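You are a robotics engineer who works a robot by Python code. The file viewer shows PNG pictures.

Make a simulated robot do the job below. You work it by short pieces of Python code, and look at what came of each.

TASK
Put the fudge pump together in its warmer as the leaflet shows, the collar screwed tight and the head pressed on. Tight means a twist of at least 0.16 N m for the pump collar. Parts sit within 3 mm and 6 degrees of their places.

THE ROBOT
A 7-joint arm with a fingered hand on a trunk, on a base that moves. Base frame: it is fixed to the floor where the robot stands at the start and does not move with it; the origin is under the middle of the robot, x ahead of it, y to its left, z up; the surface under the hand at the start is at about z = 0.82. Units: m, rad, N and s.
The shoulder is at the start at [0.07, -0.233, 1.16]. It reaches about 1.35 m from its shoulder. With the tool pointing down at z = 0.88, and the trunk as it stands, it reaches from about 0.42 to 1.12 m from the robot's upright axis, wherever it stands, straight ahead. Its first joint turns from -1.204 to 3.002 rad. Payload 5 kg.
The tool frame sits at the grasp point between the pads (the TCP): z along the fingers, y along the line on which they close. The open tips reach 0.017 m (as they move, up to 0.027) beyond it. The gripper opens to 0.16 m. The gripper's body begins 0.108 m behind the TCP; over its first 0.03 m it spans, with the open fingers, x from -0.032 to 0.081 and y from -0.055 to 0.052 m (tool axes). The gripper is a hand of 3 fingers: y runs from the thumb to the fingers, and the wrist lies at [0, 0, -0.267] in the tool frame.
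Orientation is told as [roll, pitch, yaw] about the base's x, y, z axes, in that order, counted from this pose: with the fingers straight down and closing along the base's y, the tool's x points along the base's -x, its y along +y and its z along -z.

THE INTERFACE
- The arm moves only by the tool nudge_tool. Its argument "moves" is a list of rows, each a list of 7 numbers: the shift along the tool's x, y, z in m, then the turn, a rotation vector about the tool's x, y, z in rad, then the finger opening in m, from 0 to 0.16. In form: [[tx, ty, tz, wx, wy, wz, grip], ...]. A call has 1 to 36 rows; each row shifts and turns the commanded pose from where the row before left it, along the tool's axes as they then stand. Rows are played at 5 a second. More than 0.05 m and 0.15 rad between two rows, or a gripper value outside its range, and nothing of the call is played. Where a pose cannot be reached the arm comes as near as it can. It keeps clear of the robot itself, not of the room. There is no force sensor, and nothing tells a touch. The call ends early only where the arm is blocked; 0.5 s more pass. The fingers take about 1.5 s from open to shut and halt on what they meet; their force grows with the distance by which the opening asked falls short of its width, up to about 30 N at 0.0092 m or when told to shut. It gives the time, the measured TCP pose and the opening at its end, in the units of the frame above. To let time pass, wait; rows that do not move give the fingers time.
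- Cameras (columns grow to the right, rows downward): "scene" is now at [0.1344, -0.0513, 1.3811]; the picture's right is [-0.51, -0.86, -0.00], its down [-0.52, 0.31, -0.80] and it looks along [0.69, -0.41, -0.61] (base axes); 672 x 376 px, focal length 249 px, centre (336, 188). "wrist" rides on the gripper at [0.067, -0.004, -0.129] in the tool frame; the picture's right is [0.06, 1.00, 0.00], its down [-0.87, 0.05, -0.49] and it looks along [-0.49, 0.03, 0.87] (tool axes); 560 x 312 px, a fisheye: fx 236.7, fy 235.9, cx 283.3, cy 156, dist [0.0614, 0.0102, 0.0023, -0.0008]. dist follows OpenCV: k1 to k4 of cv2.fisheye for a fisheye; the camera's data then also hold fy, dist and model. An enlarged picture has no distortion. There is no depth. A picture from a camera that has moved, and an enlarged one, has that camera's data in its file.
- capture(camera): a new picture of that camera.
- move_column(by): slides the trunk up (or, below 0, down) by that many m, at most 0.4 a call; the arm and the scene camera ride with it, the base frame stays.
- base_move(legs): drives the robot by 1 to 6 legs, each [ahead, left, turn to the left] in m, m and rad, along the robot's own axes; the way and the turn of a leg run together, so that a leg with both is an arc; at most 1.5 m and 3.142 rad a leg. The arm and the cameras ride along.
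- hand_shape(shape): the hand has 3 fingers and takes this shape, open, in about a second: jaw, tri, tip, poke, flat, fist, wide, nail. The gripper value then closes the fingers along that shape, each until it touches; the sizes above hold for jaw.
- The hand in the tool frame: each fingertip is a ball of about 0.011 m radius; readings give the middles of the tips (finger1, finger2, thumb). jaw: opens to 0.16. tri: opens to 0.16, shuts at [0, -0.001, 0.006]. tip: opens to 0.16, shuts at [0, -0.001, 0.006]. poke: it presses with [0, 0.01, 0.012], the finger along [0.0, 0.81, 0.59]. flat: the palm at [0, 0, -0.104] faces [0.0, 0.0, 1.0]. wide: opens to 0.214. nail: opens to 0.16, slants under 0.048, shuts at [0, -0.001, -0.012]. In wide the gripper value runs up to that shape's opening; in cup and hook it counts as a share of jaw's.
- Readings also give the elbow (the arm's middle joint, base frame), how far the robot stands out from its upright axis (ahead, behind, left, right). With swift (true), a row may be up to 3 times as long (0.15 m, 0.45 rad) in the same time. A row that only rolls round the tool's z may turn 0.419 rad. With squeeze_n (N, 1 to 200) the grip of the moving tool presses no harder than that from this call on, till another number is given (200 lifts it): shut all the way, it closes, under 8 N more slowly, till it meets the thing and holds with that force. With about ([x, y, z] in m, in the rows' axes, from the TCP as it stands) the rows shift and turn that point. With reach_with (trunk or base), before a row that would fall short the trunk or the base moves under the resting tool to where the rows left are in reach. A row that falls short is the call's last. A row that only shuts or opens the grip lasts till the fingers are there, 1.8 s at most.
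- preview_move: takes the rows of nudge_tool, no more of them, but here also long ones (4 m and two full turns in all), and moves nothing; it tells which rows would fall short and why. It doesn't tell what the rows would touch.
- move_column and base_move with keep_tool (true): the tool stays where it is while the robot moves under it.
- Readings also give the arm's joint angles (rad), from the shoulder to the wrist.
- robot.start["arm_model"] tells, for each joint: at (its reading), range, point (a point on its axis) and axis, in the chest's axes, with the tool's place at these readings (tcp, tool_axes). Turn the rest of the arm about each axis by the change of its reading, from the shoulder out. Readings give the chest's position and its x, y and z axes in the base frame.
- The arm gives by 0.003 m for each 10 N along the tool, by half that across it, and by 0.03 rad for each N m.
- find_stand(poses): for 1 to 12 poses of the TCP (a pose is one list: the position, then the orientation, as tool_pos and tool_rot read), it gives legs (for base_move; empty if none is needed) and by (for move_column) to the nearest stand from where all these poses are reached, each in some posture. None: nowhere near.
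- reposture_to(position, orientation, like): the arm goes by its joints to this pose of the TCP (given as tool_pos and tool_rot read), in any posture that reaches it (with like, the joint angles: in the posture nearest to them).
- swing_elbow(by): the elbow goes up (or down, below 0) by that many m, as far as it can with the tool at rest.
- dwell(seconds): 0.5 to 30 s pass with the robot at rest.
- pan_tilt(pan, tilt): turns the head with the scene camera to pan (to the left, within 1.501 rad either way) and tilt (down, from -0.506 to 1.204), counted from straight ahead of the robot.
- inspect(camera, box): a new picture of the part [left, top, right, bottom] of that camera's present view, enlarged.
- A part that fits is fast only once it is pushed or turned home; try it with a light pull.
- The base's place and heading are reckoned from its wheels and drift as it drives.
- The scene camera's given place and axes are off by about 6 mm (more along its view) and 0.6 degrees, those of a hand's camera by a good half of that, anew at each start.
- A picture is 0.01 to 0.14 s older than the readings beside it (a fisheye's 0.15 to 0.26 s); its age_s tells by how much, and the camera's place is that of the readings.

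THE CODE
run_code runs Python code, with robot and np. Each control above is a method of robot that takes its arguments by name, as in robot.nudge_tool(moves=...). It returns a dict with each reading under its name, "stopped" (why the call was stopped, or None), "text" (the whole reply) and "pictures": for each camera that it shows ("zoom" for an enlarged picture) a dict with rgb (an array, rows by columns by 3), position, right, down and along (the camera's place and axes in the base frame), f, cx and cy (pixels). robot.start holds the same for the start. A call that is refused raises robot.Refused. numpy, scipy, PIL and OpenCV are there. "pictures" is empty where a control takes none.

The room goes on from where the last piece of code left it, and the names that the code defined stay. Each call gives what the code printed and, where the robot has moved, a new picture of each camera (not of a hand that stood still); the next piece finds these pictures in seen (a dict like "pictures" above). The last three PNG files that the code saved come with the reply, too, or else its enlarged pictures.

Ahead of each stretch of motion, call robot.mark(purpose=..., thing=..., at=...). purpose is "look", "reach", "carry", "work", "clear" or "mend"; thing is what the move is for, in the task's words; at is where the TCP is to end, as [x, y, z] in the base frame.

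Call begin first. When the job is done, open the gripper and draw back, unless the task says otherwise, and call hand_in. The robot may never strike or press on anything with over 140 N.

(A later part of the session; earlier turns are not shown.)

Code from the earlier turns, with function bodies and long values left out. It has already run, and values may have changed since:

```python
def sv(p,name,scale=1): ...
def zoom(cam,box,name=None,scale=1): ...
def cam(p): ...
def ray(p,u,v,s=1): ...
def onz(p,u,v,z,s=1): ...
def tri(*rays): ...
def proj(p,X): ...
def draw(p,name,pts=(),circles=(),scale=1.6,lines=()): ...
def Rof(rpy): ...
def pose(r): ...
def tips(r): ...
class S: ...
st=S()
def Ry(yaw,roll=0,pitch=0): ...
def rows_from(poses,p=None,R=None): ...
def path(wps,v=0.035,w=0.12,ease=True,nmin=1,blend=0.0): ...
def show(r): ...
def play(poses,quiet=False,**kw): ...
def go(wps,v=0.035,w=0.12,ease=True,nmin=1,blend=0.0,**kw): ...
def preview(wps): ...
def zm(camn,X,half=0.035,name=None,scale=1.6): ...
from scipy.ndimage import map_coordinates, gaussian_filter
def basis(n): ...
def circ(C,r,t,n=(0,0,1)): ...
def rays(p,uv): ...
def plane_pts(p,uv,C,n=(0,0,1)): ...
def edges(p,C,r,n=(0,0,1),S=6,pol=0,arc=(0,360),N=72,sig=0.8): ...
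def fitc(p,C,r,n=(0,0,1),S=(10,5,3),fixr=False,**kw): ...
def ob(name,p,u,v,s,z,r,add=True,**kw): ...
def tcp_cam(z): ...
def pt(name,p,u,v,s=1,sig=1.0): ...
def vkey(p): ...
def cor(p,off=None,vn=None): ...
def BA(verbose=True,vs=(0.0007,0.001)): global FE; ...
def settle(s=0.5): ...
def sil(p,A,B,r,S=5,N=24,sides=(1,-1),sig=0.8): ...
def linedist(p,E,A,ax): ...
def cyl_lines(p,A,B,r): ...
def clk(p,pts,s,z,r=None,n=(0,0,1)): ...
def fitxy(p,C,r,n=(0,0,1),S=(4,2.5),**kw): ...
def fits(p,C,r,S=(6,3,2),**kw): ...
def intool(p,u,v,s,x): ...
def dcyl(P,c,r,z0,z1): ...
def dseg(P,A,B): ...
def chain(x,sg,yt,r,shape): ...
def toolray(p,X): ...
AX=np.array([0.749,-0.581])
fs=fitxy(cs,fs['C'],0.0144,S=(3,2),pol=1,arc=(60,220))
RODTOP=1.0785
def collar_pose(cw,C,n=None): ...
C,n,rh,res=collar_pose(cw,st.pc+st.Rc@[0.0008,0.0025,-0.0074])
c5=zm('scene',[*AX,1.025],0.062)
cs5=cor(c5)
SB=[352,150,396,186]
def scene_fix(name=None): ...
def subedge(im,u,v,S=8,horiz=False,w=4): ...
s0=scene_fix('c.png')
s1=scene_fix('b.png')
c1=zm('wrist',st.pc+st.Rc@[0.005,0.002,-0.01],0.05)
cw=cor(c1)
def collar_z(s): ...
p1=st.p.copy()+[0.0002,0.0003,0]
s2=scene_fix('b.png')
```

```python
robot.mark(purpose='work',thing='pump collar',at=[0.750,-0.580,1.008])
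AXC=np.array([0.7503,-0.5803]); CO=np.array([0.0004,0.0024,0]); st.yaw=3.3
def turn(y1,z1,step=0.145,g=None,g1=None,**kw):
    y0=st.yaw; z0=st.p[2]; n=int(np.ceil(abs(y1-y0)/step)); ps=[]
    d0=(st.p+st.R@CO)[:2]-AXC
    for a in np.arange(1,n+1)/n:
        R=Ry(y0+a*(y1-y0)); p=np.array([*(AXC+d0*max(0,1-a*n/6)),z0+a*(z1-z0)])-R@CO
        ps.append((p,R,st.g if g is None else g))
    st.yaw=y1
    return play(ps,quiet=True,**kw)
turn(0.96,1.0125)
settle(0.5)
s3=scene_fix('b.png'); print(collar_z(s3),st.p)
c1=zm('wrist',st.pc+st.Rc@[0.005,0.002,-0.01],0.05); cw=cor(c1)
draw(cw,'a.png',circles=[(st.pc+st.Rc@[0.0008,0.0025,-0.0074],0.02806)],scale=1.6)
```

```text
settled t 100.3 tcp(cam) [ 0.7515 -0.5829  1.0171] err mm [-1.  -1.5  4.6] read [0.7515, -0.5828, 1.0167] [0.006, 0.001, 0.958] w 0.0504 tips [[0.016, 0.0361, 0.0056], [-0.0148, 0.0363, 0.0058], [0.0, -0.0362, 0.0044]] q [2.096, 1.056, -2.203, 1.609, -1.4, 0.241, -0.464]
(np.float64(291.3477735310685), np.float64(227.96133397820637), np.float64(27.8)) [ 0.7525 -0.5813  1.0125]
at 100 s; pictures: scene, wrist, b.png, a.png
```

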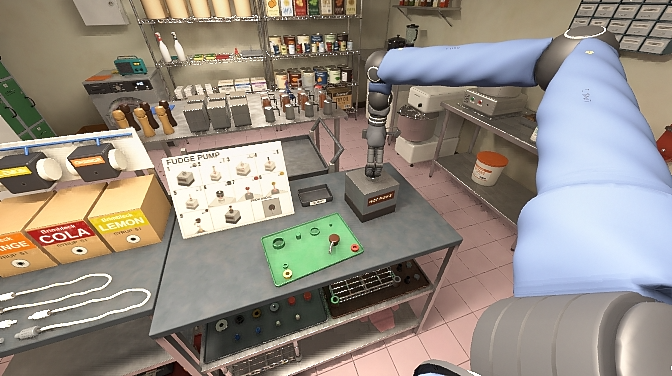

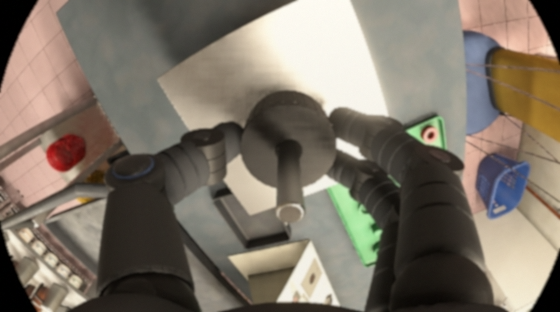

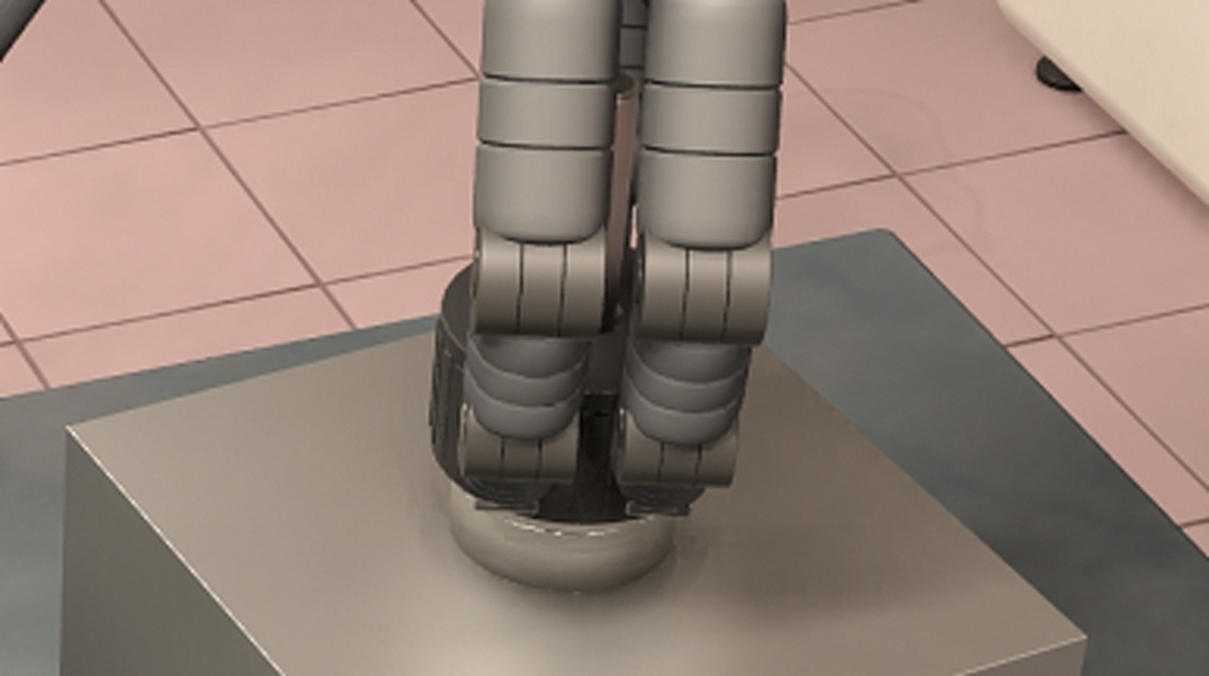

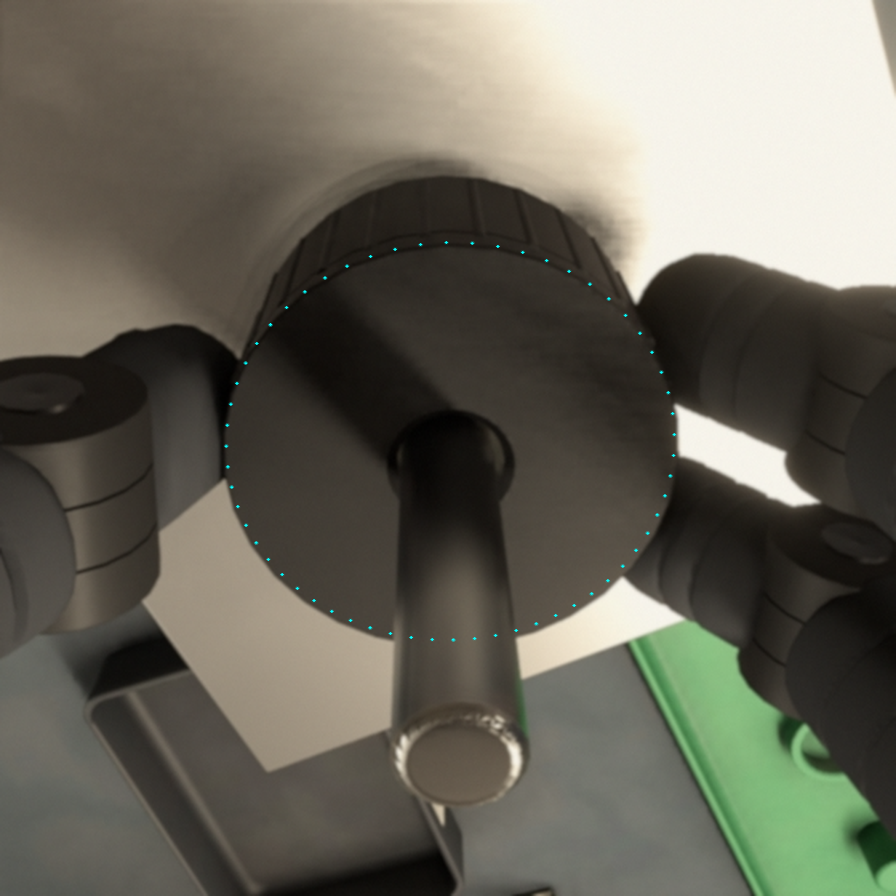

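```python
def corners(s):
    g=s['rgb']; return np.round([subedge(g,70,225,S=8,w=1),subedge(g,36,300,S=8,horiz=True),subedge(g,603,366,S=8,horiz=True,w=2),subedge(g,560,364,S=8,w=1)],1)
def chk(tag='b.png'):
    settle(0.5); s=scene_fix(tag); print('yaw',st.yaw,'z',collar_z(s),'warmer',corners(s),st.p)
    c1=zm('wrist',st.pc+st.Rc@[0.005,0.002,-0.01],0.05); cw=cor(c1); sv(c1,'a.png',1.4); st.cw=cw
    print('ribs',ribs(cw))
    return s
def ribs(cw):
    """phase of the ribs in the tool frame (deg)"""
    p,R=tcp_cam(cw['raw']); th=np.radians(np.arange(-40,40,0.25)); prof=0
    g=gaussian_filter(cw['rgb'].astype(float).mean(2),0.6)
    for z in np.linspace(0.002,0.018,9):
        X=p+np.stack([0.0006+0.0286*np.cos(th),0.0025+0.0286*np.sin(th),np.full_like(th,z)],1)@R.T
        u=proj(cw,X); prof=prof+map_coordinates(g,[u[:,1],u[:,0]],order=1)
    from scipy.ndimage import gaussian_filter1d
    from scipy.signal import find_peaks
    h=np.abs(prof-gaussian_filter1d(prof,8))/gaussian_filter1d(prof,8); h=gaussian_filter1d(h,4)
    pk,_=find_peaks(h,distance=36); return np.degrees(th[pk]).round(1)
print(corners(s0),corners(s2),corners(s3),ribs(cw))
turn(-0.7,1.0128,squeeze_n=6)
s4=chk()
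```

```text
[228.4  34.7 602.4 368.8] [229.4  34.4 601.6 368.7] [228.   34.3 601.7 368.2] [-35.2 -23.8 -10.5   2.2  14.8  27.8]
settled t 103.5 tcp(cam) [ 0.7481 -0.5829  1.0161] err mm [-1.  -0.6  3.3] read [0.748, -0.5827, 1.016] [0.002, 0.0, -0.697] w 0.0506 tips [[0.016, 0.0361, 0.0056], [-0.0148, 0.0363, 0.0058], [0.0002, -0.0362, 0.0054]] q [2.08, 1.072, -2.166, 1.618, -1.419, 0.225, 1.19]
yaw -0.7 z (np.float64(288.54475431549963), np.float64(222.7488198993904), np.float64(28.86)) warmer [222.7  35.2 602.3 363.2] [ 0.7491 -0.5824  1.0128]
ribs [-34.  -21.8  -8.2   3.2  16.2  30. ]
at 104 s; pictures: scene, wrist, b.png, a.png
```

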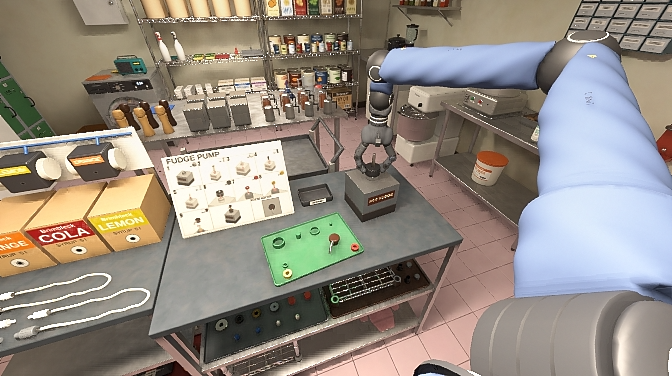

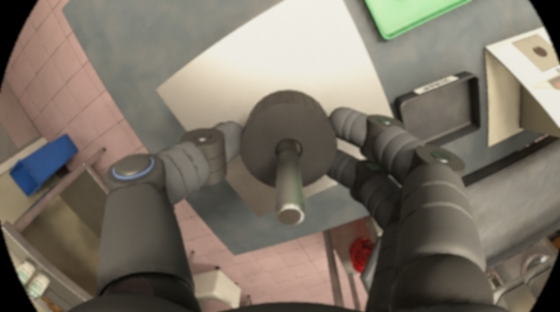

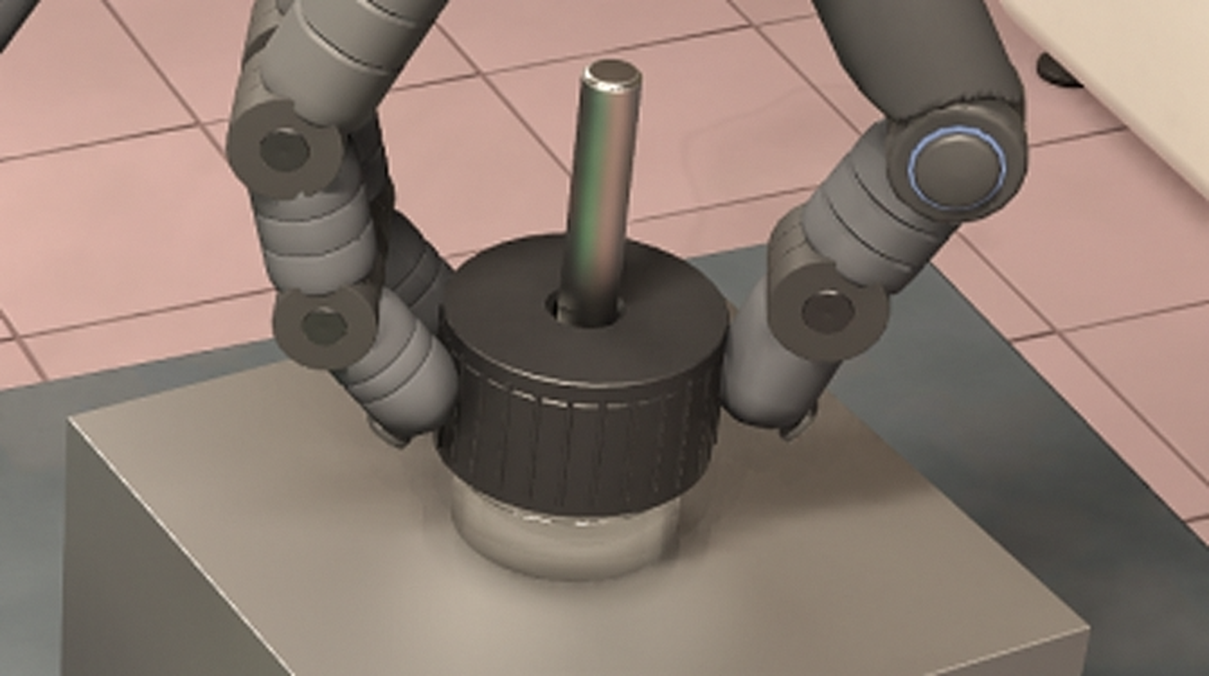

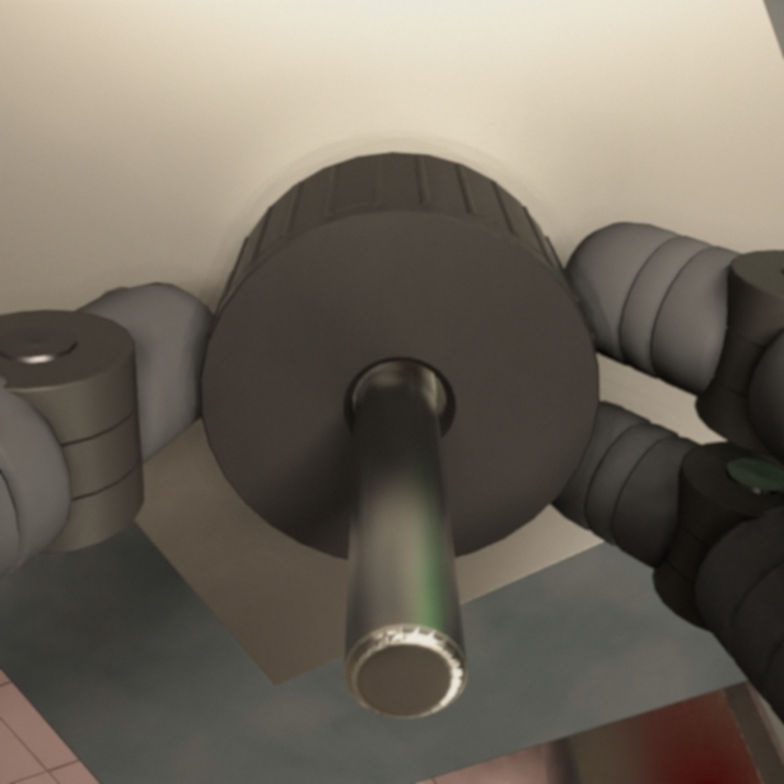

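```python
turn(-2.38,1.0125)
s5=chk()
print(st.last['text'])
```

```text
settled t 106.8 tcp(cam) [ 0.7483 -0.5809  1.0148] err mm [-0.1 -2.   2.3] read [0.7478, -0.5802, 1.0141] [-0.002, 0.001, -2.384] w 0.0509 tips [[0.0152, 0.0349, 0.0057], [-0.0148, 0.0363, 0.0058], [0.0001, -0.037, 0.0053]] q [2.079, 1.07, -2.171, 1.625, -1.41, 0.222, 2.883]
yaw -2.38 z (np.float64(294.99363007703346), np.float64(228.1761921604781), np.float64(29.31)) warmer [228.2  35.5 602.8 368.8] [ 0.7484 -0.5788  1.0125]
ribs [-36.2 -23.2 -11.5   0.5  16.   27.5]
clock: 106.8
tool_pos: [0.7478, -0.5802, 1.0141]
tool_rot: [-0.002, 0.001, -2.384]
width: 0.0509
shape: jaw
fingertips: [[0.0152, 0.0349, 0.0057], [-0.0148, 0.0363, 0.0058], [0.0001, -0.037, 0.0053]]
joint angles: [2.079, 1.07, -2.171, 1.625, -1.41, 0.222, 2.883]
elbow: [0.3412, -0.7128, 1.4365]
trunk travel left (down, up): [-0.7, 0.24]
robot x, y, heading: [0.0007, 0.0001, 0.001]
stands out: [0.823, 0.28, 0.28, 0.812]
chest position: [0.0051, -0.0076, 1.3091]
chest axes: [[1.0, 0.0, -0.004], [0.0, 1.0, 0.0055], [0.004, -0.0055, 1.0]]
head pan, tilt: [-0.534, 0.646]
at 107 s; pictures: scene, wrist, b.png, a.png
```

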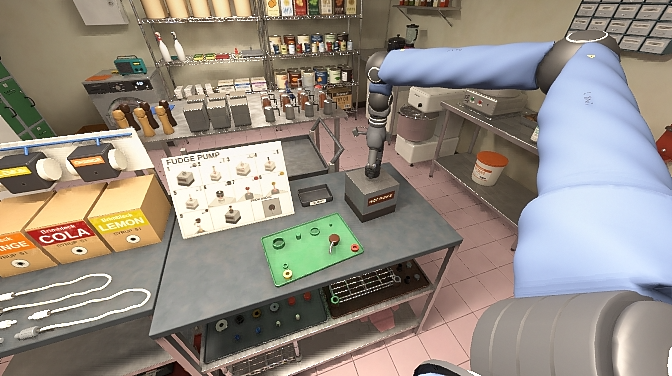

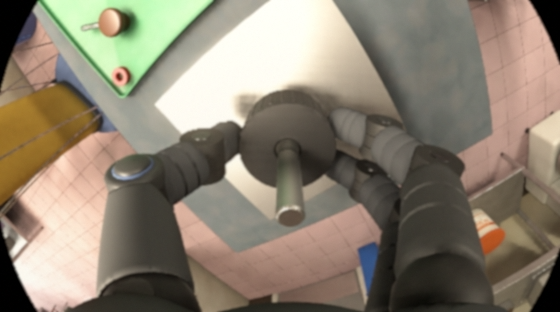

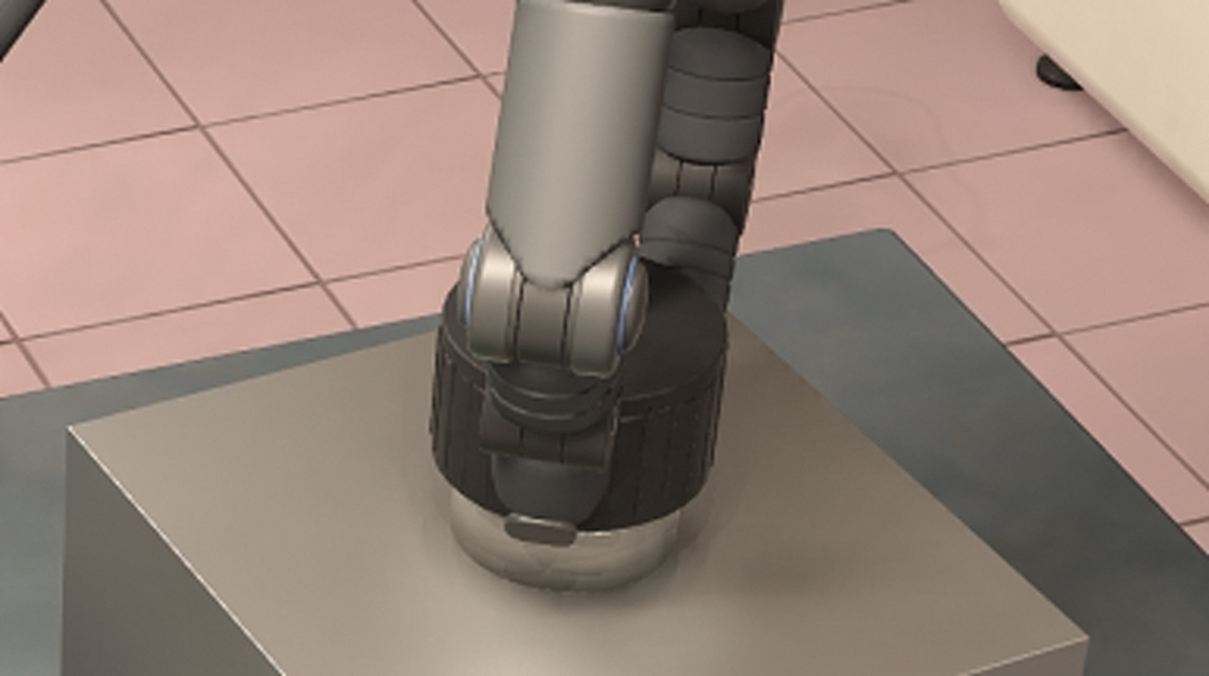

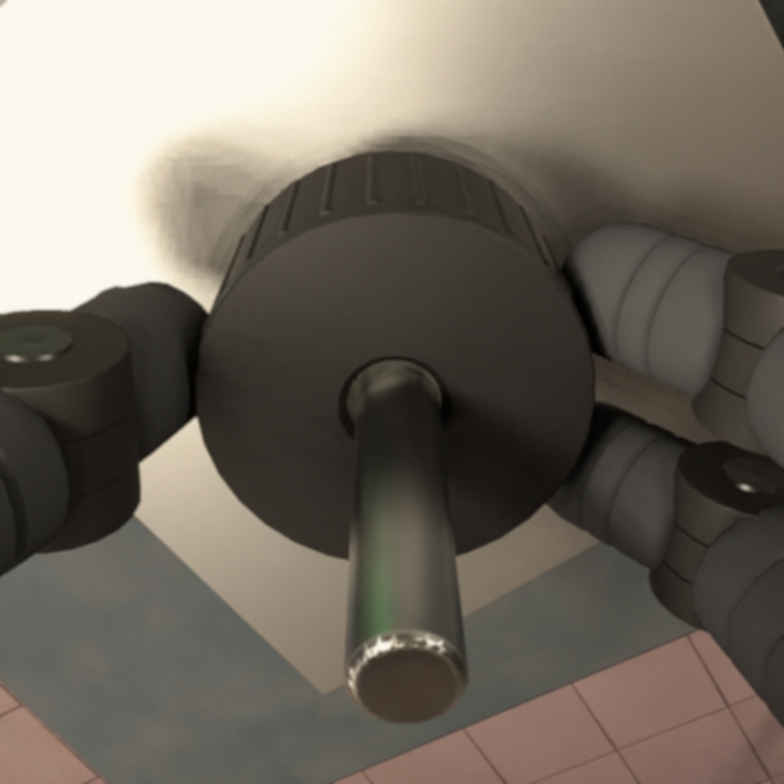

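```python
def rewind(y1,z1,gopen=0.068):
    # open, roll back about the collar's axis, narrowing again at the end
    play([(st.p+[0,0,z1-st.p[2]],st.R,gopen)],quiet=True)
    tot=y1-st.yaw; n=int(np.ceil(tot/0.40))+1; w=np.ones(n); w[0]=0.6; w[-1]=0.5; w=w/w.sum()*tot
    rows=[[0,0,0,0,0,float(-a),gopen] for a in w]
    try:
        r=robot.nudge_tool(moves=rows,about=[float(CO[0]),float(CO[1]),0.0])
        c=st.p+st.R@CO; st.R=Ry(y1); st.p=c-st.R@CO
    except robot.Refused as e:
        print('refused',e); r=robot.nudge_tool(moves=rows); st.R=Ry(y1)
    st.yaw=y1; st.last=r; show(r)
rewind(3.33,1.0135)
q=np.array([*AXC,1.0135])-st.R@CO
if np.linalg.norm(q-st.p)>0.0005: play([(q,st.R,st.g)],quiet=True)
play([(st.p,st.R,0.0)],quiet=True,squeeze_n=6)
s6=chk()
```

```text
t 111.8 stopped None pos [ 0.7478 -0.5787  1.014 ] rot [0.0, 0.003, -2.951] w 0.0673 | err mm [-1.7 -0.7  0.5] mrad [ 0.6 -2.9  2.2]
  q [2.26, 0.986, -2.477, 1.653, -1.237, 0.326, -2.777] tips [[0.015, 0.0444, 0.0063], [-0.0154, 0.0443, 0.0053], [0.0002, -0.0462, 0.0051]] chest [0.0051, -0.0069, 1.3073]
settled t 113.8 tcp(cam) [ 0.75   -0.5792  1.015 ] err mm [ 0.6 -1.2  1.5] read [0.7484, -0.5785, 1.0145] [0.001, 0.003, -2.955] w 0.0505 tips [[0.0152, 0.0364, 0.0063], [-0.0151, 0.0361, 0.0063], [-0.0001, -0.0372, 0.0045]] q [2.26, 0.986, -2.477, 1.651, -1.237, 0.326, -2.773]
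yaw 3.33 z (np.float64(290.54207198496226), np.float64(224.69019195464205), np.float64(28.88)) warmer [224.7  35.1 602.4 365. ] [ 0.7495 -0.578   1.0135]
ribs [-30.2 -18.2  -6.2   8.2  20.   32.2]
at 114 s; pictures: scene, wrist, b.png, a.png
```

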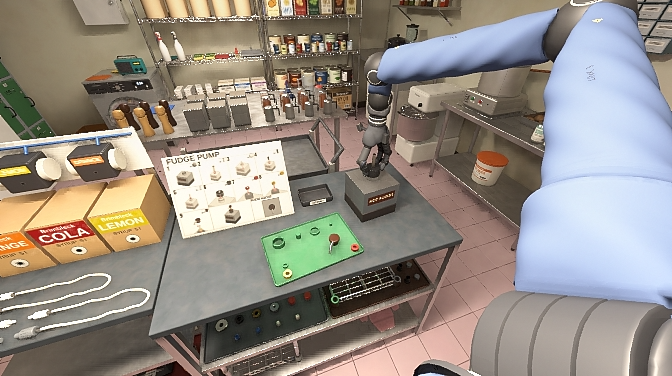

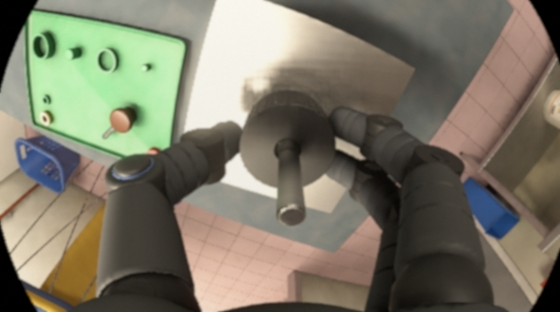

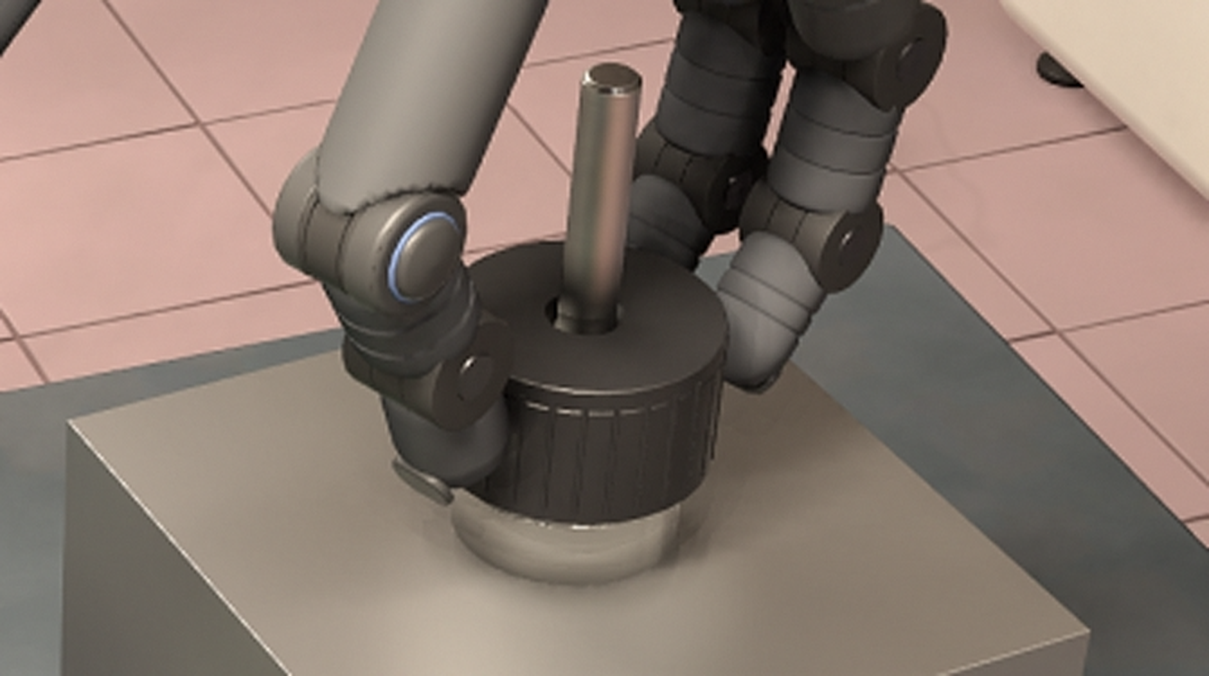

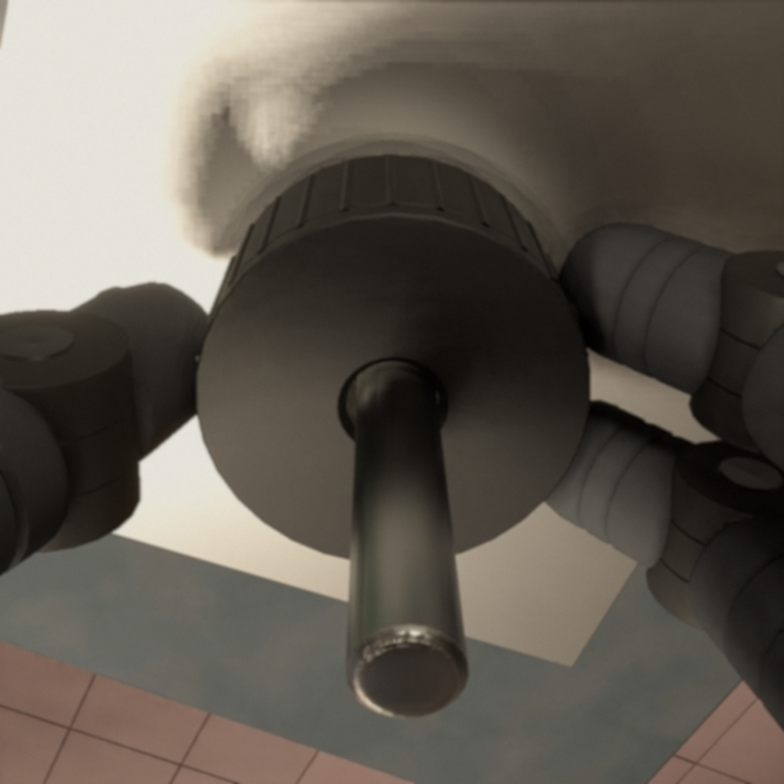

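```python
def top_z(s):
    g=gaussian_filter(s['rgb'].astype(float).mean(2),0.6)
    ref=subedge(s['rgb'],70,226,S=9,w=1)
    pr=g[205:240,340:349].mean(1); h=pr-gaussian_filter1d(pr,3); i=h.argmax(); j=np.arange(i-1,i+2); w=h[j]-h[j].min()
    return round(float((205+(j@w)/w.sum()-ref)/2.28),2)
from scipy.ndimage import gaussian_filter1d
print([top_z(s) for s in (s1,s2,s4,s5,s6)])
turn(2.1,1.0125,step=0.21,swift=True)
s7=chk(); print(top_z(s7))
```

```text
[-5.8, -5.72, 1.09, 2.25, -3.12]
settled t 115.8 tcp(cam) [ 0.7511 -0.5811  1.0146] err mm [-1.1 -2.4  2.1] read [0.751, -0.5808, 1.0136] [0.0, -0.002, 2.102] w 0.0506 tips [[0.0152, 0.0364, 0.0063], [-0.0151, 0.0361, 0.0063], [-0.0001, -0.0372, 0.0045]] q [2.145, 1.038, -2.285, 1.623, -1.353, 0.264, -1.588]
yaw 2.1 z (np.float64(293.3260009862114), np.float64(225.62249830615724), np.float64(29.69)) warmer [225.6  34.8 602.3 365.1] [ 0.7522 -0.5787  1.0125]
ribs [-39.  -29.8 -17.8  -5.5   9.   20.8  33.5]
-2.67
at 116 s; pictures: scene, wrist, b.png, a.png
```

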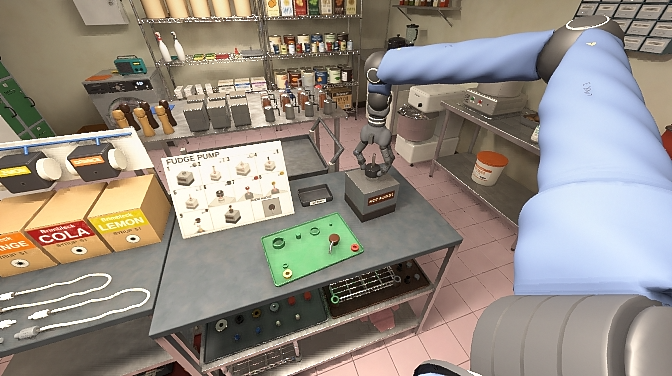

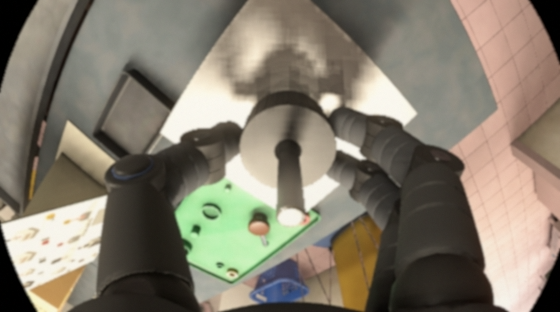

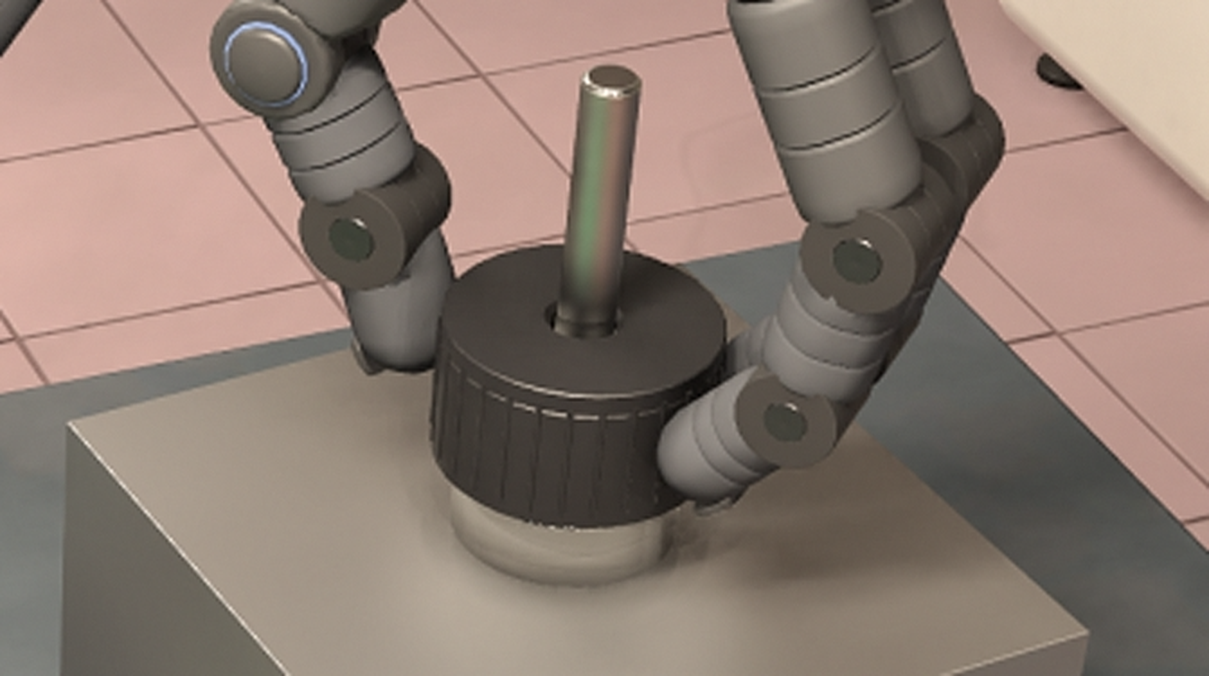

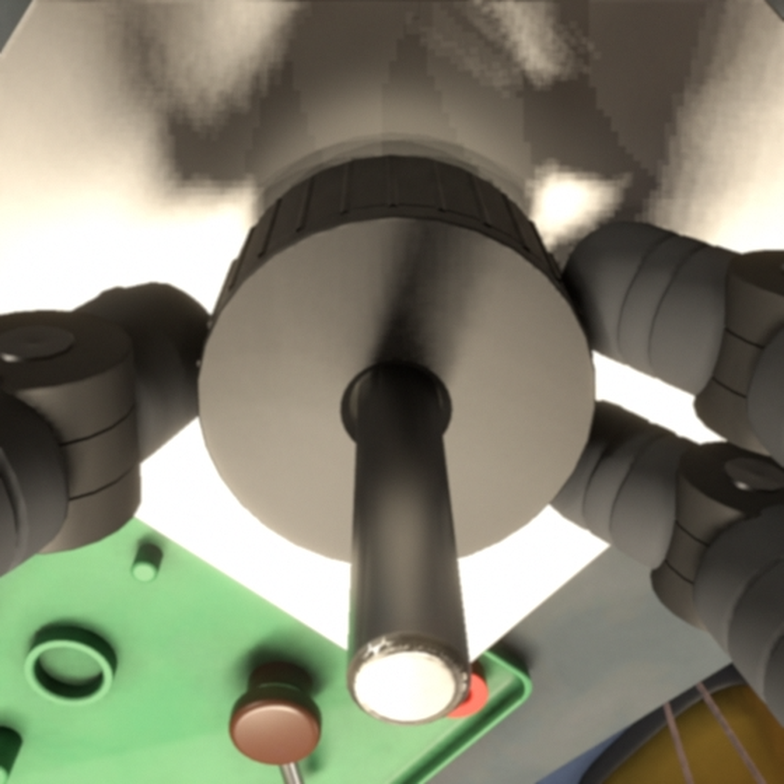

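```python
def rphase(cw):
    r=ribs(cw); r=r[np.abs(r)<34]; return np.angle(np.exp(2j*np.pi*r/12.857).mean())/(2*np.pi)*12.857
def wrapd(a): return (a+6.43)%12.857-6.43
ph=rphase(st.cw)
for y1 in (0.65,-0.8):
    turn(y1,st.p[2]-0.0007,step=0.21,swift=True)
    s8=chk(); p2=rphase(st.cw); print('top',top_z(s8),'slip deg',wrapd(p2-ph))
    if abs(wrapd(p2-ph))>1.8 or abs(corners(s8)[1]-35)>2.5: break
    ph=p2
```

```text
settled t 118.0 tcp(cam) [ 0.7526 -0.5842  1.0131] err mm [ 0.5 -2.3  1.3] read [0.7502, -0.5842, 1.0133] [0.003, 0.004, 0.647] w 0.0506 tips [[0.0145, 0.0363, 0.0063], [-0.0151, 0.0369, 0.006], [-0.0004, -0.036, 0.0051]] q [2.073, 1.063, -2.171, 1.607, -1.414, 0.227, -0.157]
yaw 0.65 z (np.float64(295.7543434757195), np.float64(225.77525214042572), np.float64(30.69)) warmer [225.8  34.4 601.9 365.9] [ 0.7521 -0.582   1.0118]
ribs [-28.2 -16.2  -2.8   9.5  22.2  36.2]
top -3.23 slip deg 1.6300532940191914
settled t 120.3 tcp(cam) [ 0.7484 -0.5838  1.0122] err mm [-0.5 -1.6  1.1] read [0.7476, -0.583, 1.0131] [0.001, -0.001, -0.803] w 0.0491 tips [[0.0146, 0.0358, 0.0059], [-0.015, 0.0363, 0.0063], [0.0006, -0.0372, 0.0051]] q [2.105, 1.061, -2.213, 1.623, -1.393, 0.236, 1.306]
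yaw -0.8 z (np.float64(293.4226271172563), np.float64(222.43791846145797), np.float64(31.13)) warmer [222.4  34.9 602.2 362.8] [ 0.7489 -0.5823  1.0111]
ribs [-33.  -20.2  -6.2   5.8  18.5  31. ]
top -1.27 slip deg -4.014887028915195
at 120 s; pictures: scene, wrist, b.png, a.png
```

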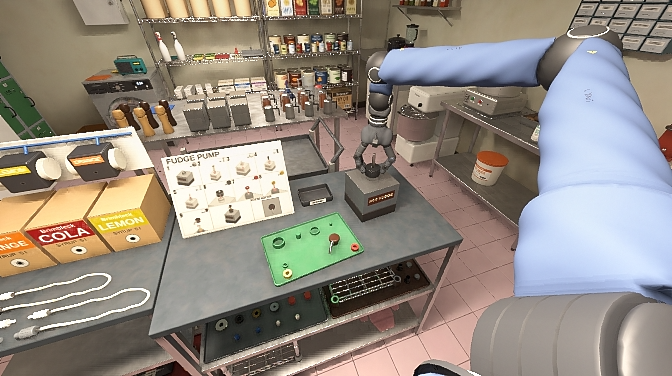

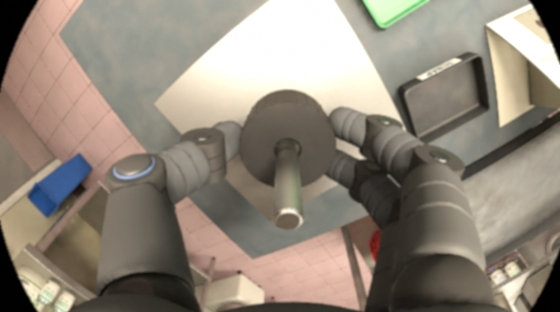

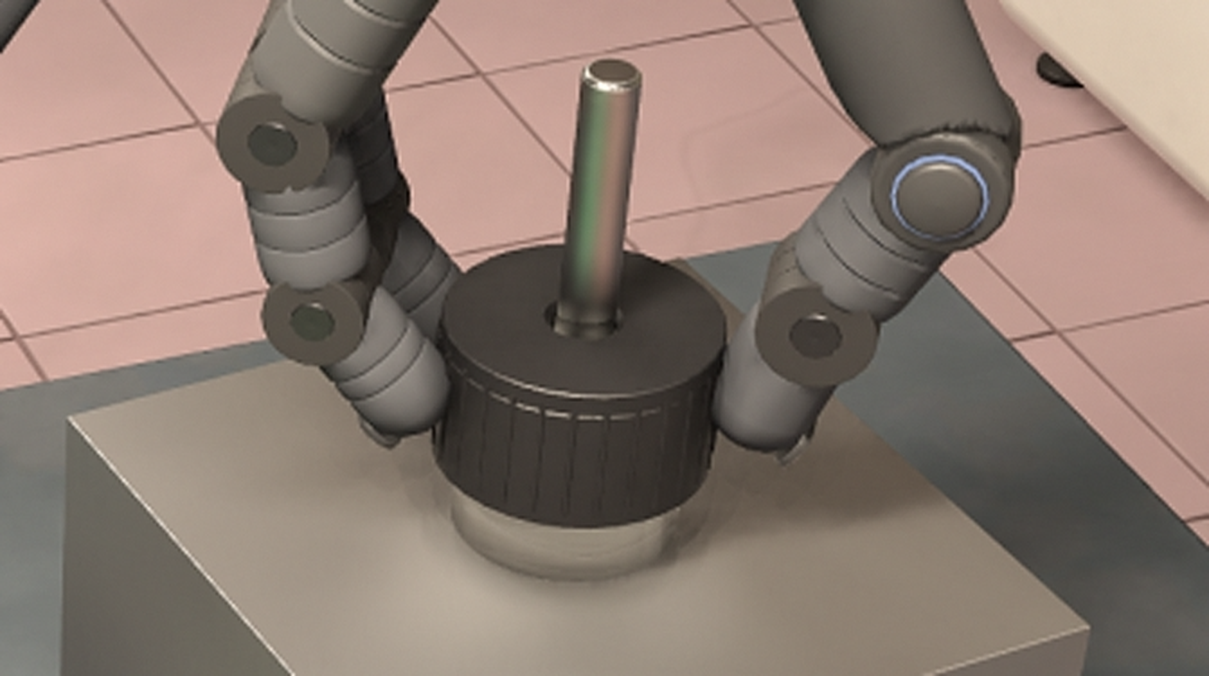

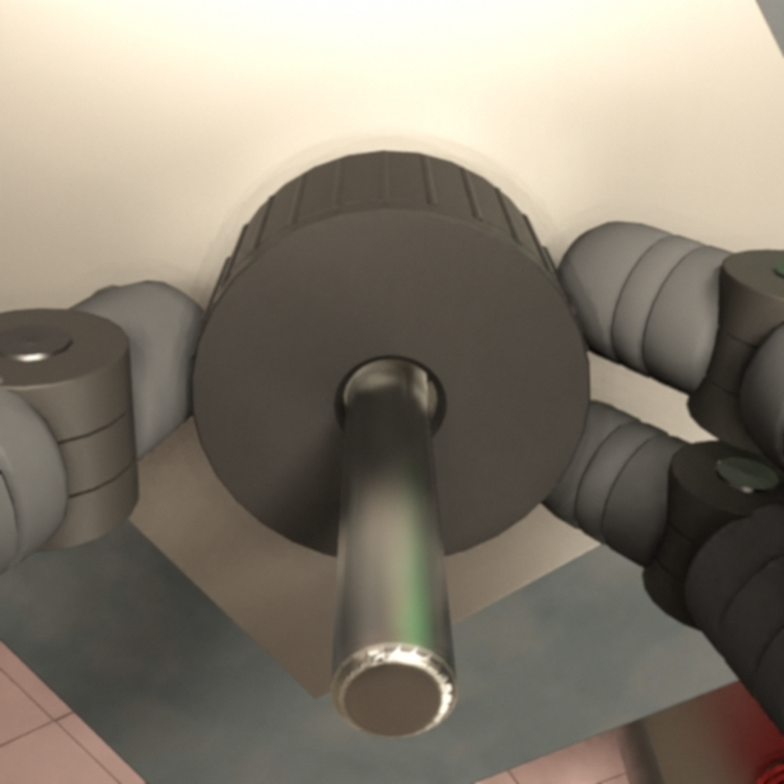

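```python
def ribs(cw):
    p,R=tcp_cam(cw['raw']); f=fitxy(cw,p+R@[0.0006,0.0024,-0.0078],0.0282,n=-R[:,2],S=(8,3)); c=R.T@(f['C']-p)
    th=np.radians(np.arange(-40,40,0.25)); prof=0
    g=gaussian_filter(cw['rgb'].astype(float).mean(2),0.6)
    for z in np.linspace(0.002,0.018,9):
        X=p+np.stack([c[0]+0.0286*np.cos(th),c[1]+0.0286*np.sin(th),np.full_like(th,z)],1)@R.T
        u=proj(cw,X); prof=prof+map_coordinates(g,[u[:,1],u[:,0]],order=1)
    from scipy.signal import find_peaks
    h=np.abs(prof-gaussian_filter1d(prof,8))/gaussian_filter1d(prof,8); h=gaussian_filter1d(h,4)
    pk,_=find_peaks(h,distance=36); st.cc=c; return np.degrees(th[pk]).round(1)
ph=rphase(st.cw); print(ribs(st.cw),st.cc)
turn(-1.35,st.p[2]-0.0003,step=0.145)
s9=chk(); p2=rphase(st.cw); print('top',top_z(s9),'slip deg',wrapd(p2-ph),st.cc)
```

```text
[-31.3 -19.   -5.    6.8  19.5  32.5] [ 0.0009  0.0019 -0.0078]
settled t 121.9 tcp(cam) [ 0.7491 -0.5813  1.0123] err mm [ 1.1 -0.1  1.5] read [0.7461, -0.5827, 1.0123] [0.001, -0.002, -1.354] w 0.0487 tips [[0.0146, 0.0358, 0.0059], [-0.0145, 0.035, 0.0055], [0.0006, -0.0372, 0.0051]] q [2.068, 1.073, -2.159, 1.621, -1.417, 0.215, 1.854]
yaw -1.35 z (np.float64(297.73737221071343), np.float64(226.26904391151737), np.float64(31.35)) warmer [226.3  35.6 602.9 366.7] [ 0.748  -0.5812  1.0108]
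ribs [-31.3 -18.2  -5.5   7.5  19.8  33. ]
top -0.75 slip deg 0.30375027359690154 [ 0.0004  0.0014 -0.0078]
at 122 s; pictures: scene, wrist, b.png, a.png
```

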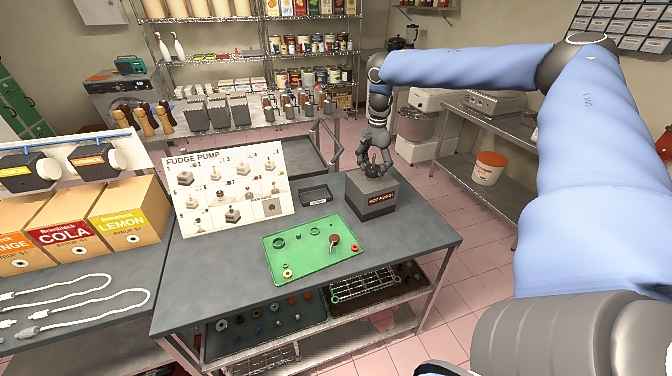

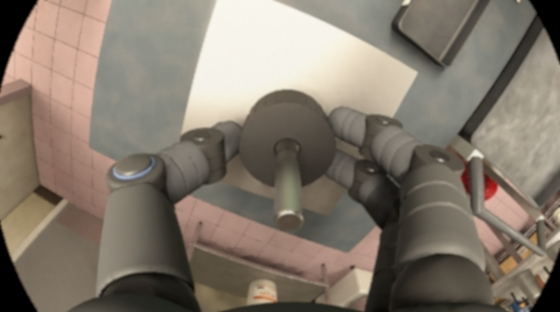

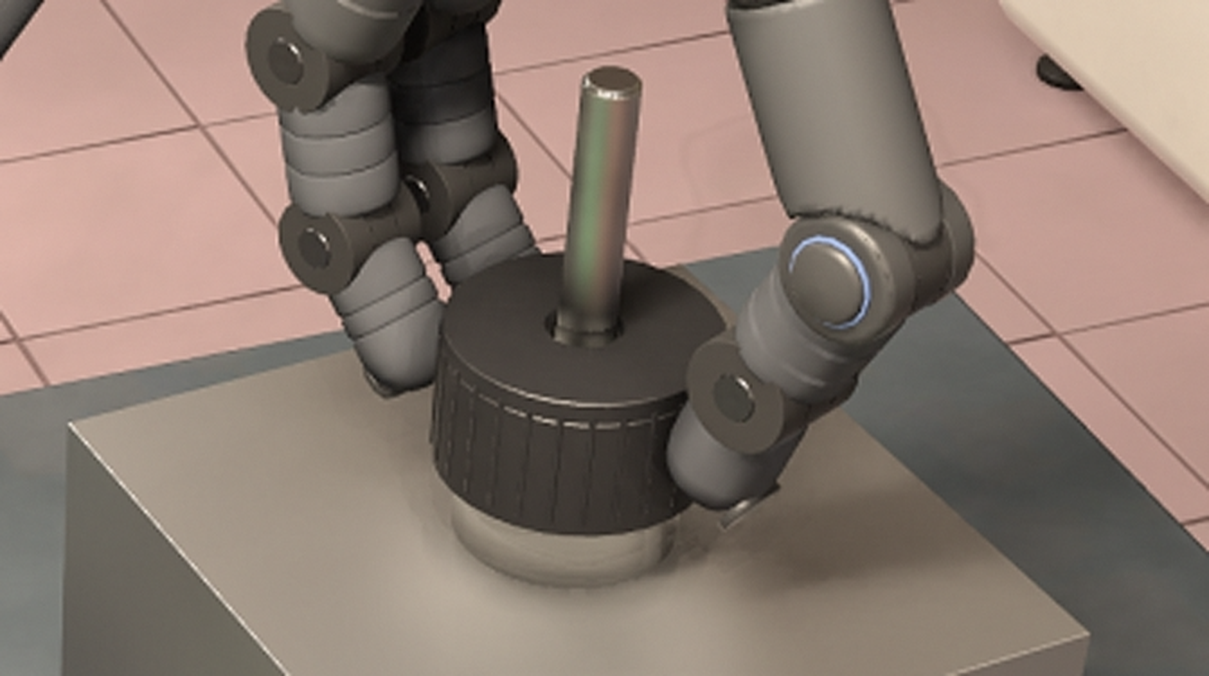

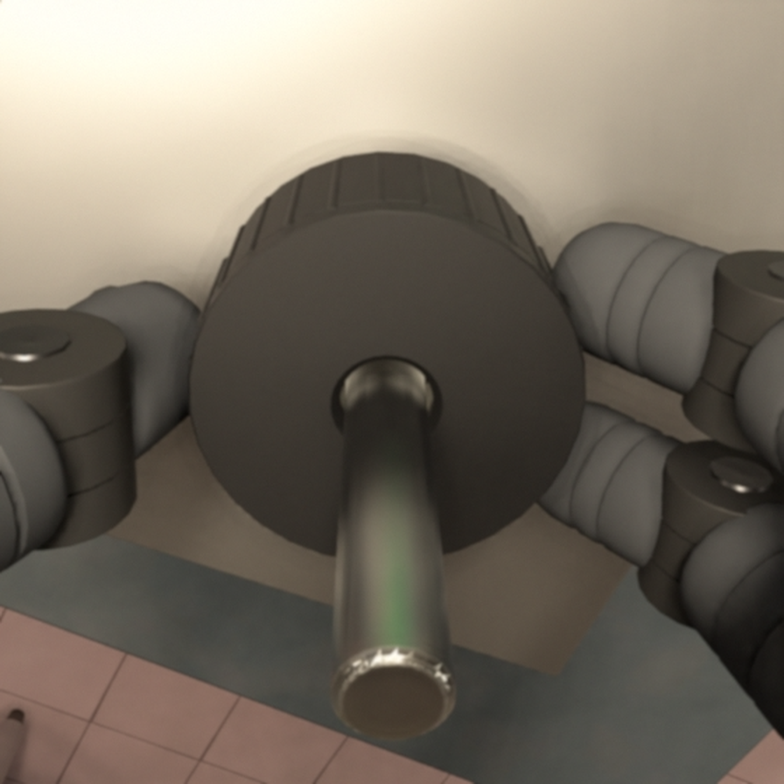

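```python
ph=p2
turn(-2.38,st.p[2]-0.0005,step=0.21,swift=True)
s10=chk(); p2=rphase(st.cw); print('top',top_z(s10),'slip deg',wrapd(p2-ph),st.cc)
```

```text
settled t 123.8 tcp(cam) [ 0.7488 -0.5801  1.0125] err mm [ 0.5 -1.2  2.2] read [0.7477, -0.5804, 1.0116] [0.0, -0.001, -2.379] w 0.0505 tips [[0.0151, 0.0355, 0.0059], [-0.0145, 0.035, 0.0055], [0.0006, -0.0372, 0.0051]] q [2.059, 1.075, -2.145, 1.625, -1.421, 0.211, 2.88]
yaw -2.38 z (np.float64(300.1205780817763), np.float64(227.4697469783876), np.float64(31.86)) warmer [227.5  35.5 603.  367.9] [ 0.7484 -0.5788  1.0103]
ribs [-32.  -19.2  -6.5   8.   20.5  32. ]
top -0.42 slip deg -0.42582936291216544 [ 0.0007  0.0021 -0.0078]
at 124 s; pictures: scene, wrist, b.png, a.png
```

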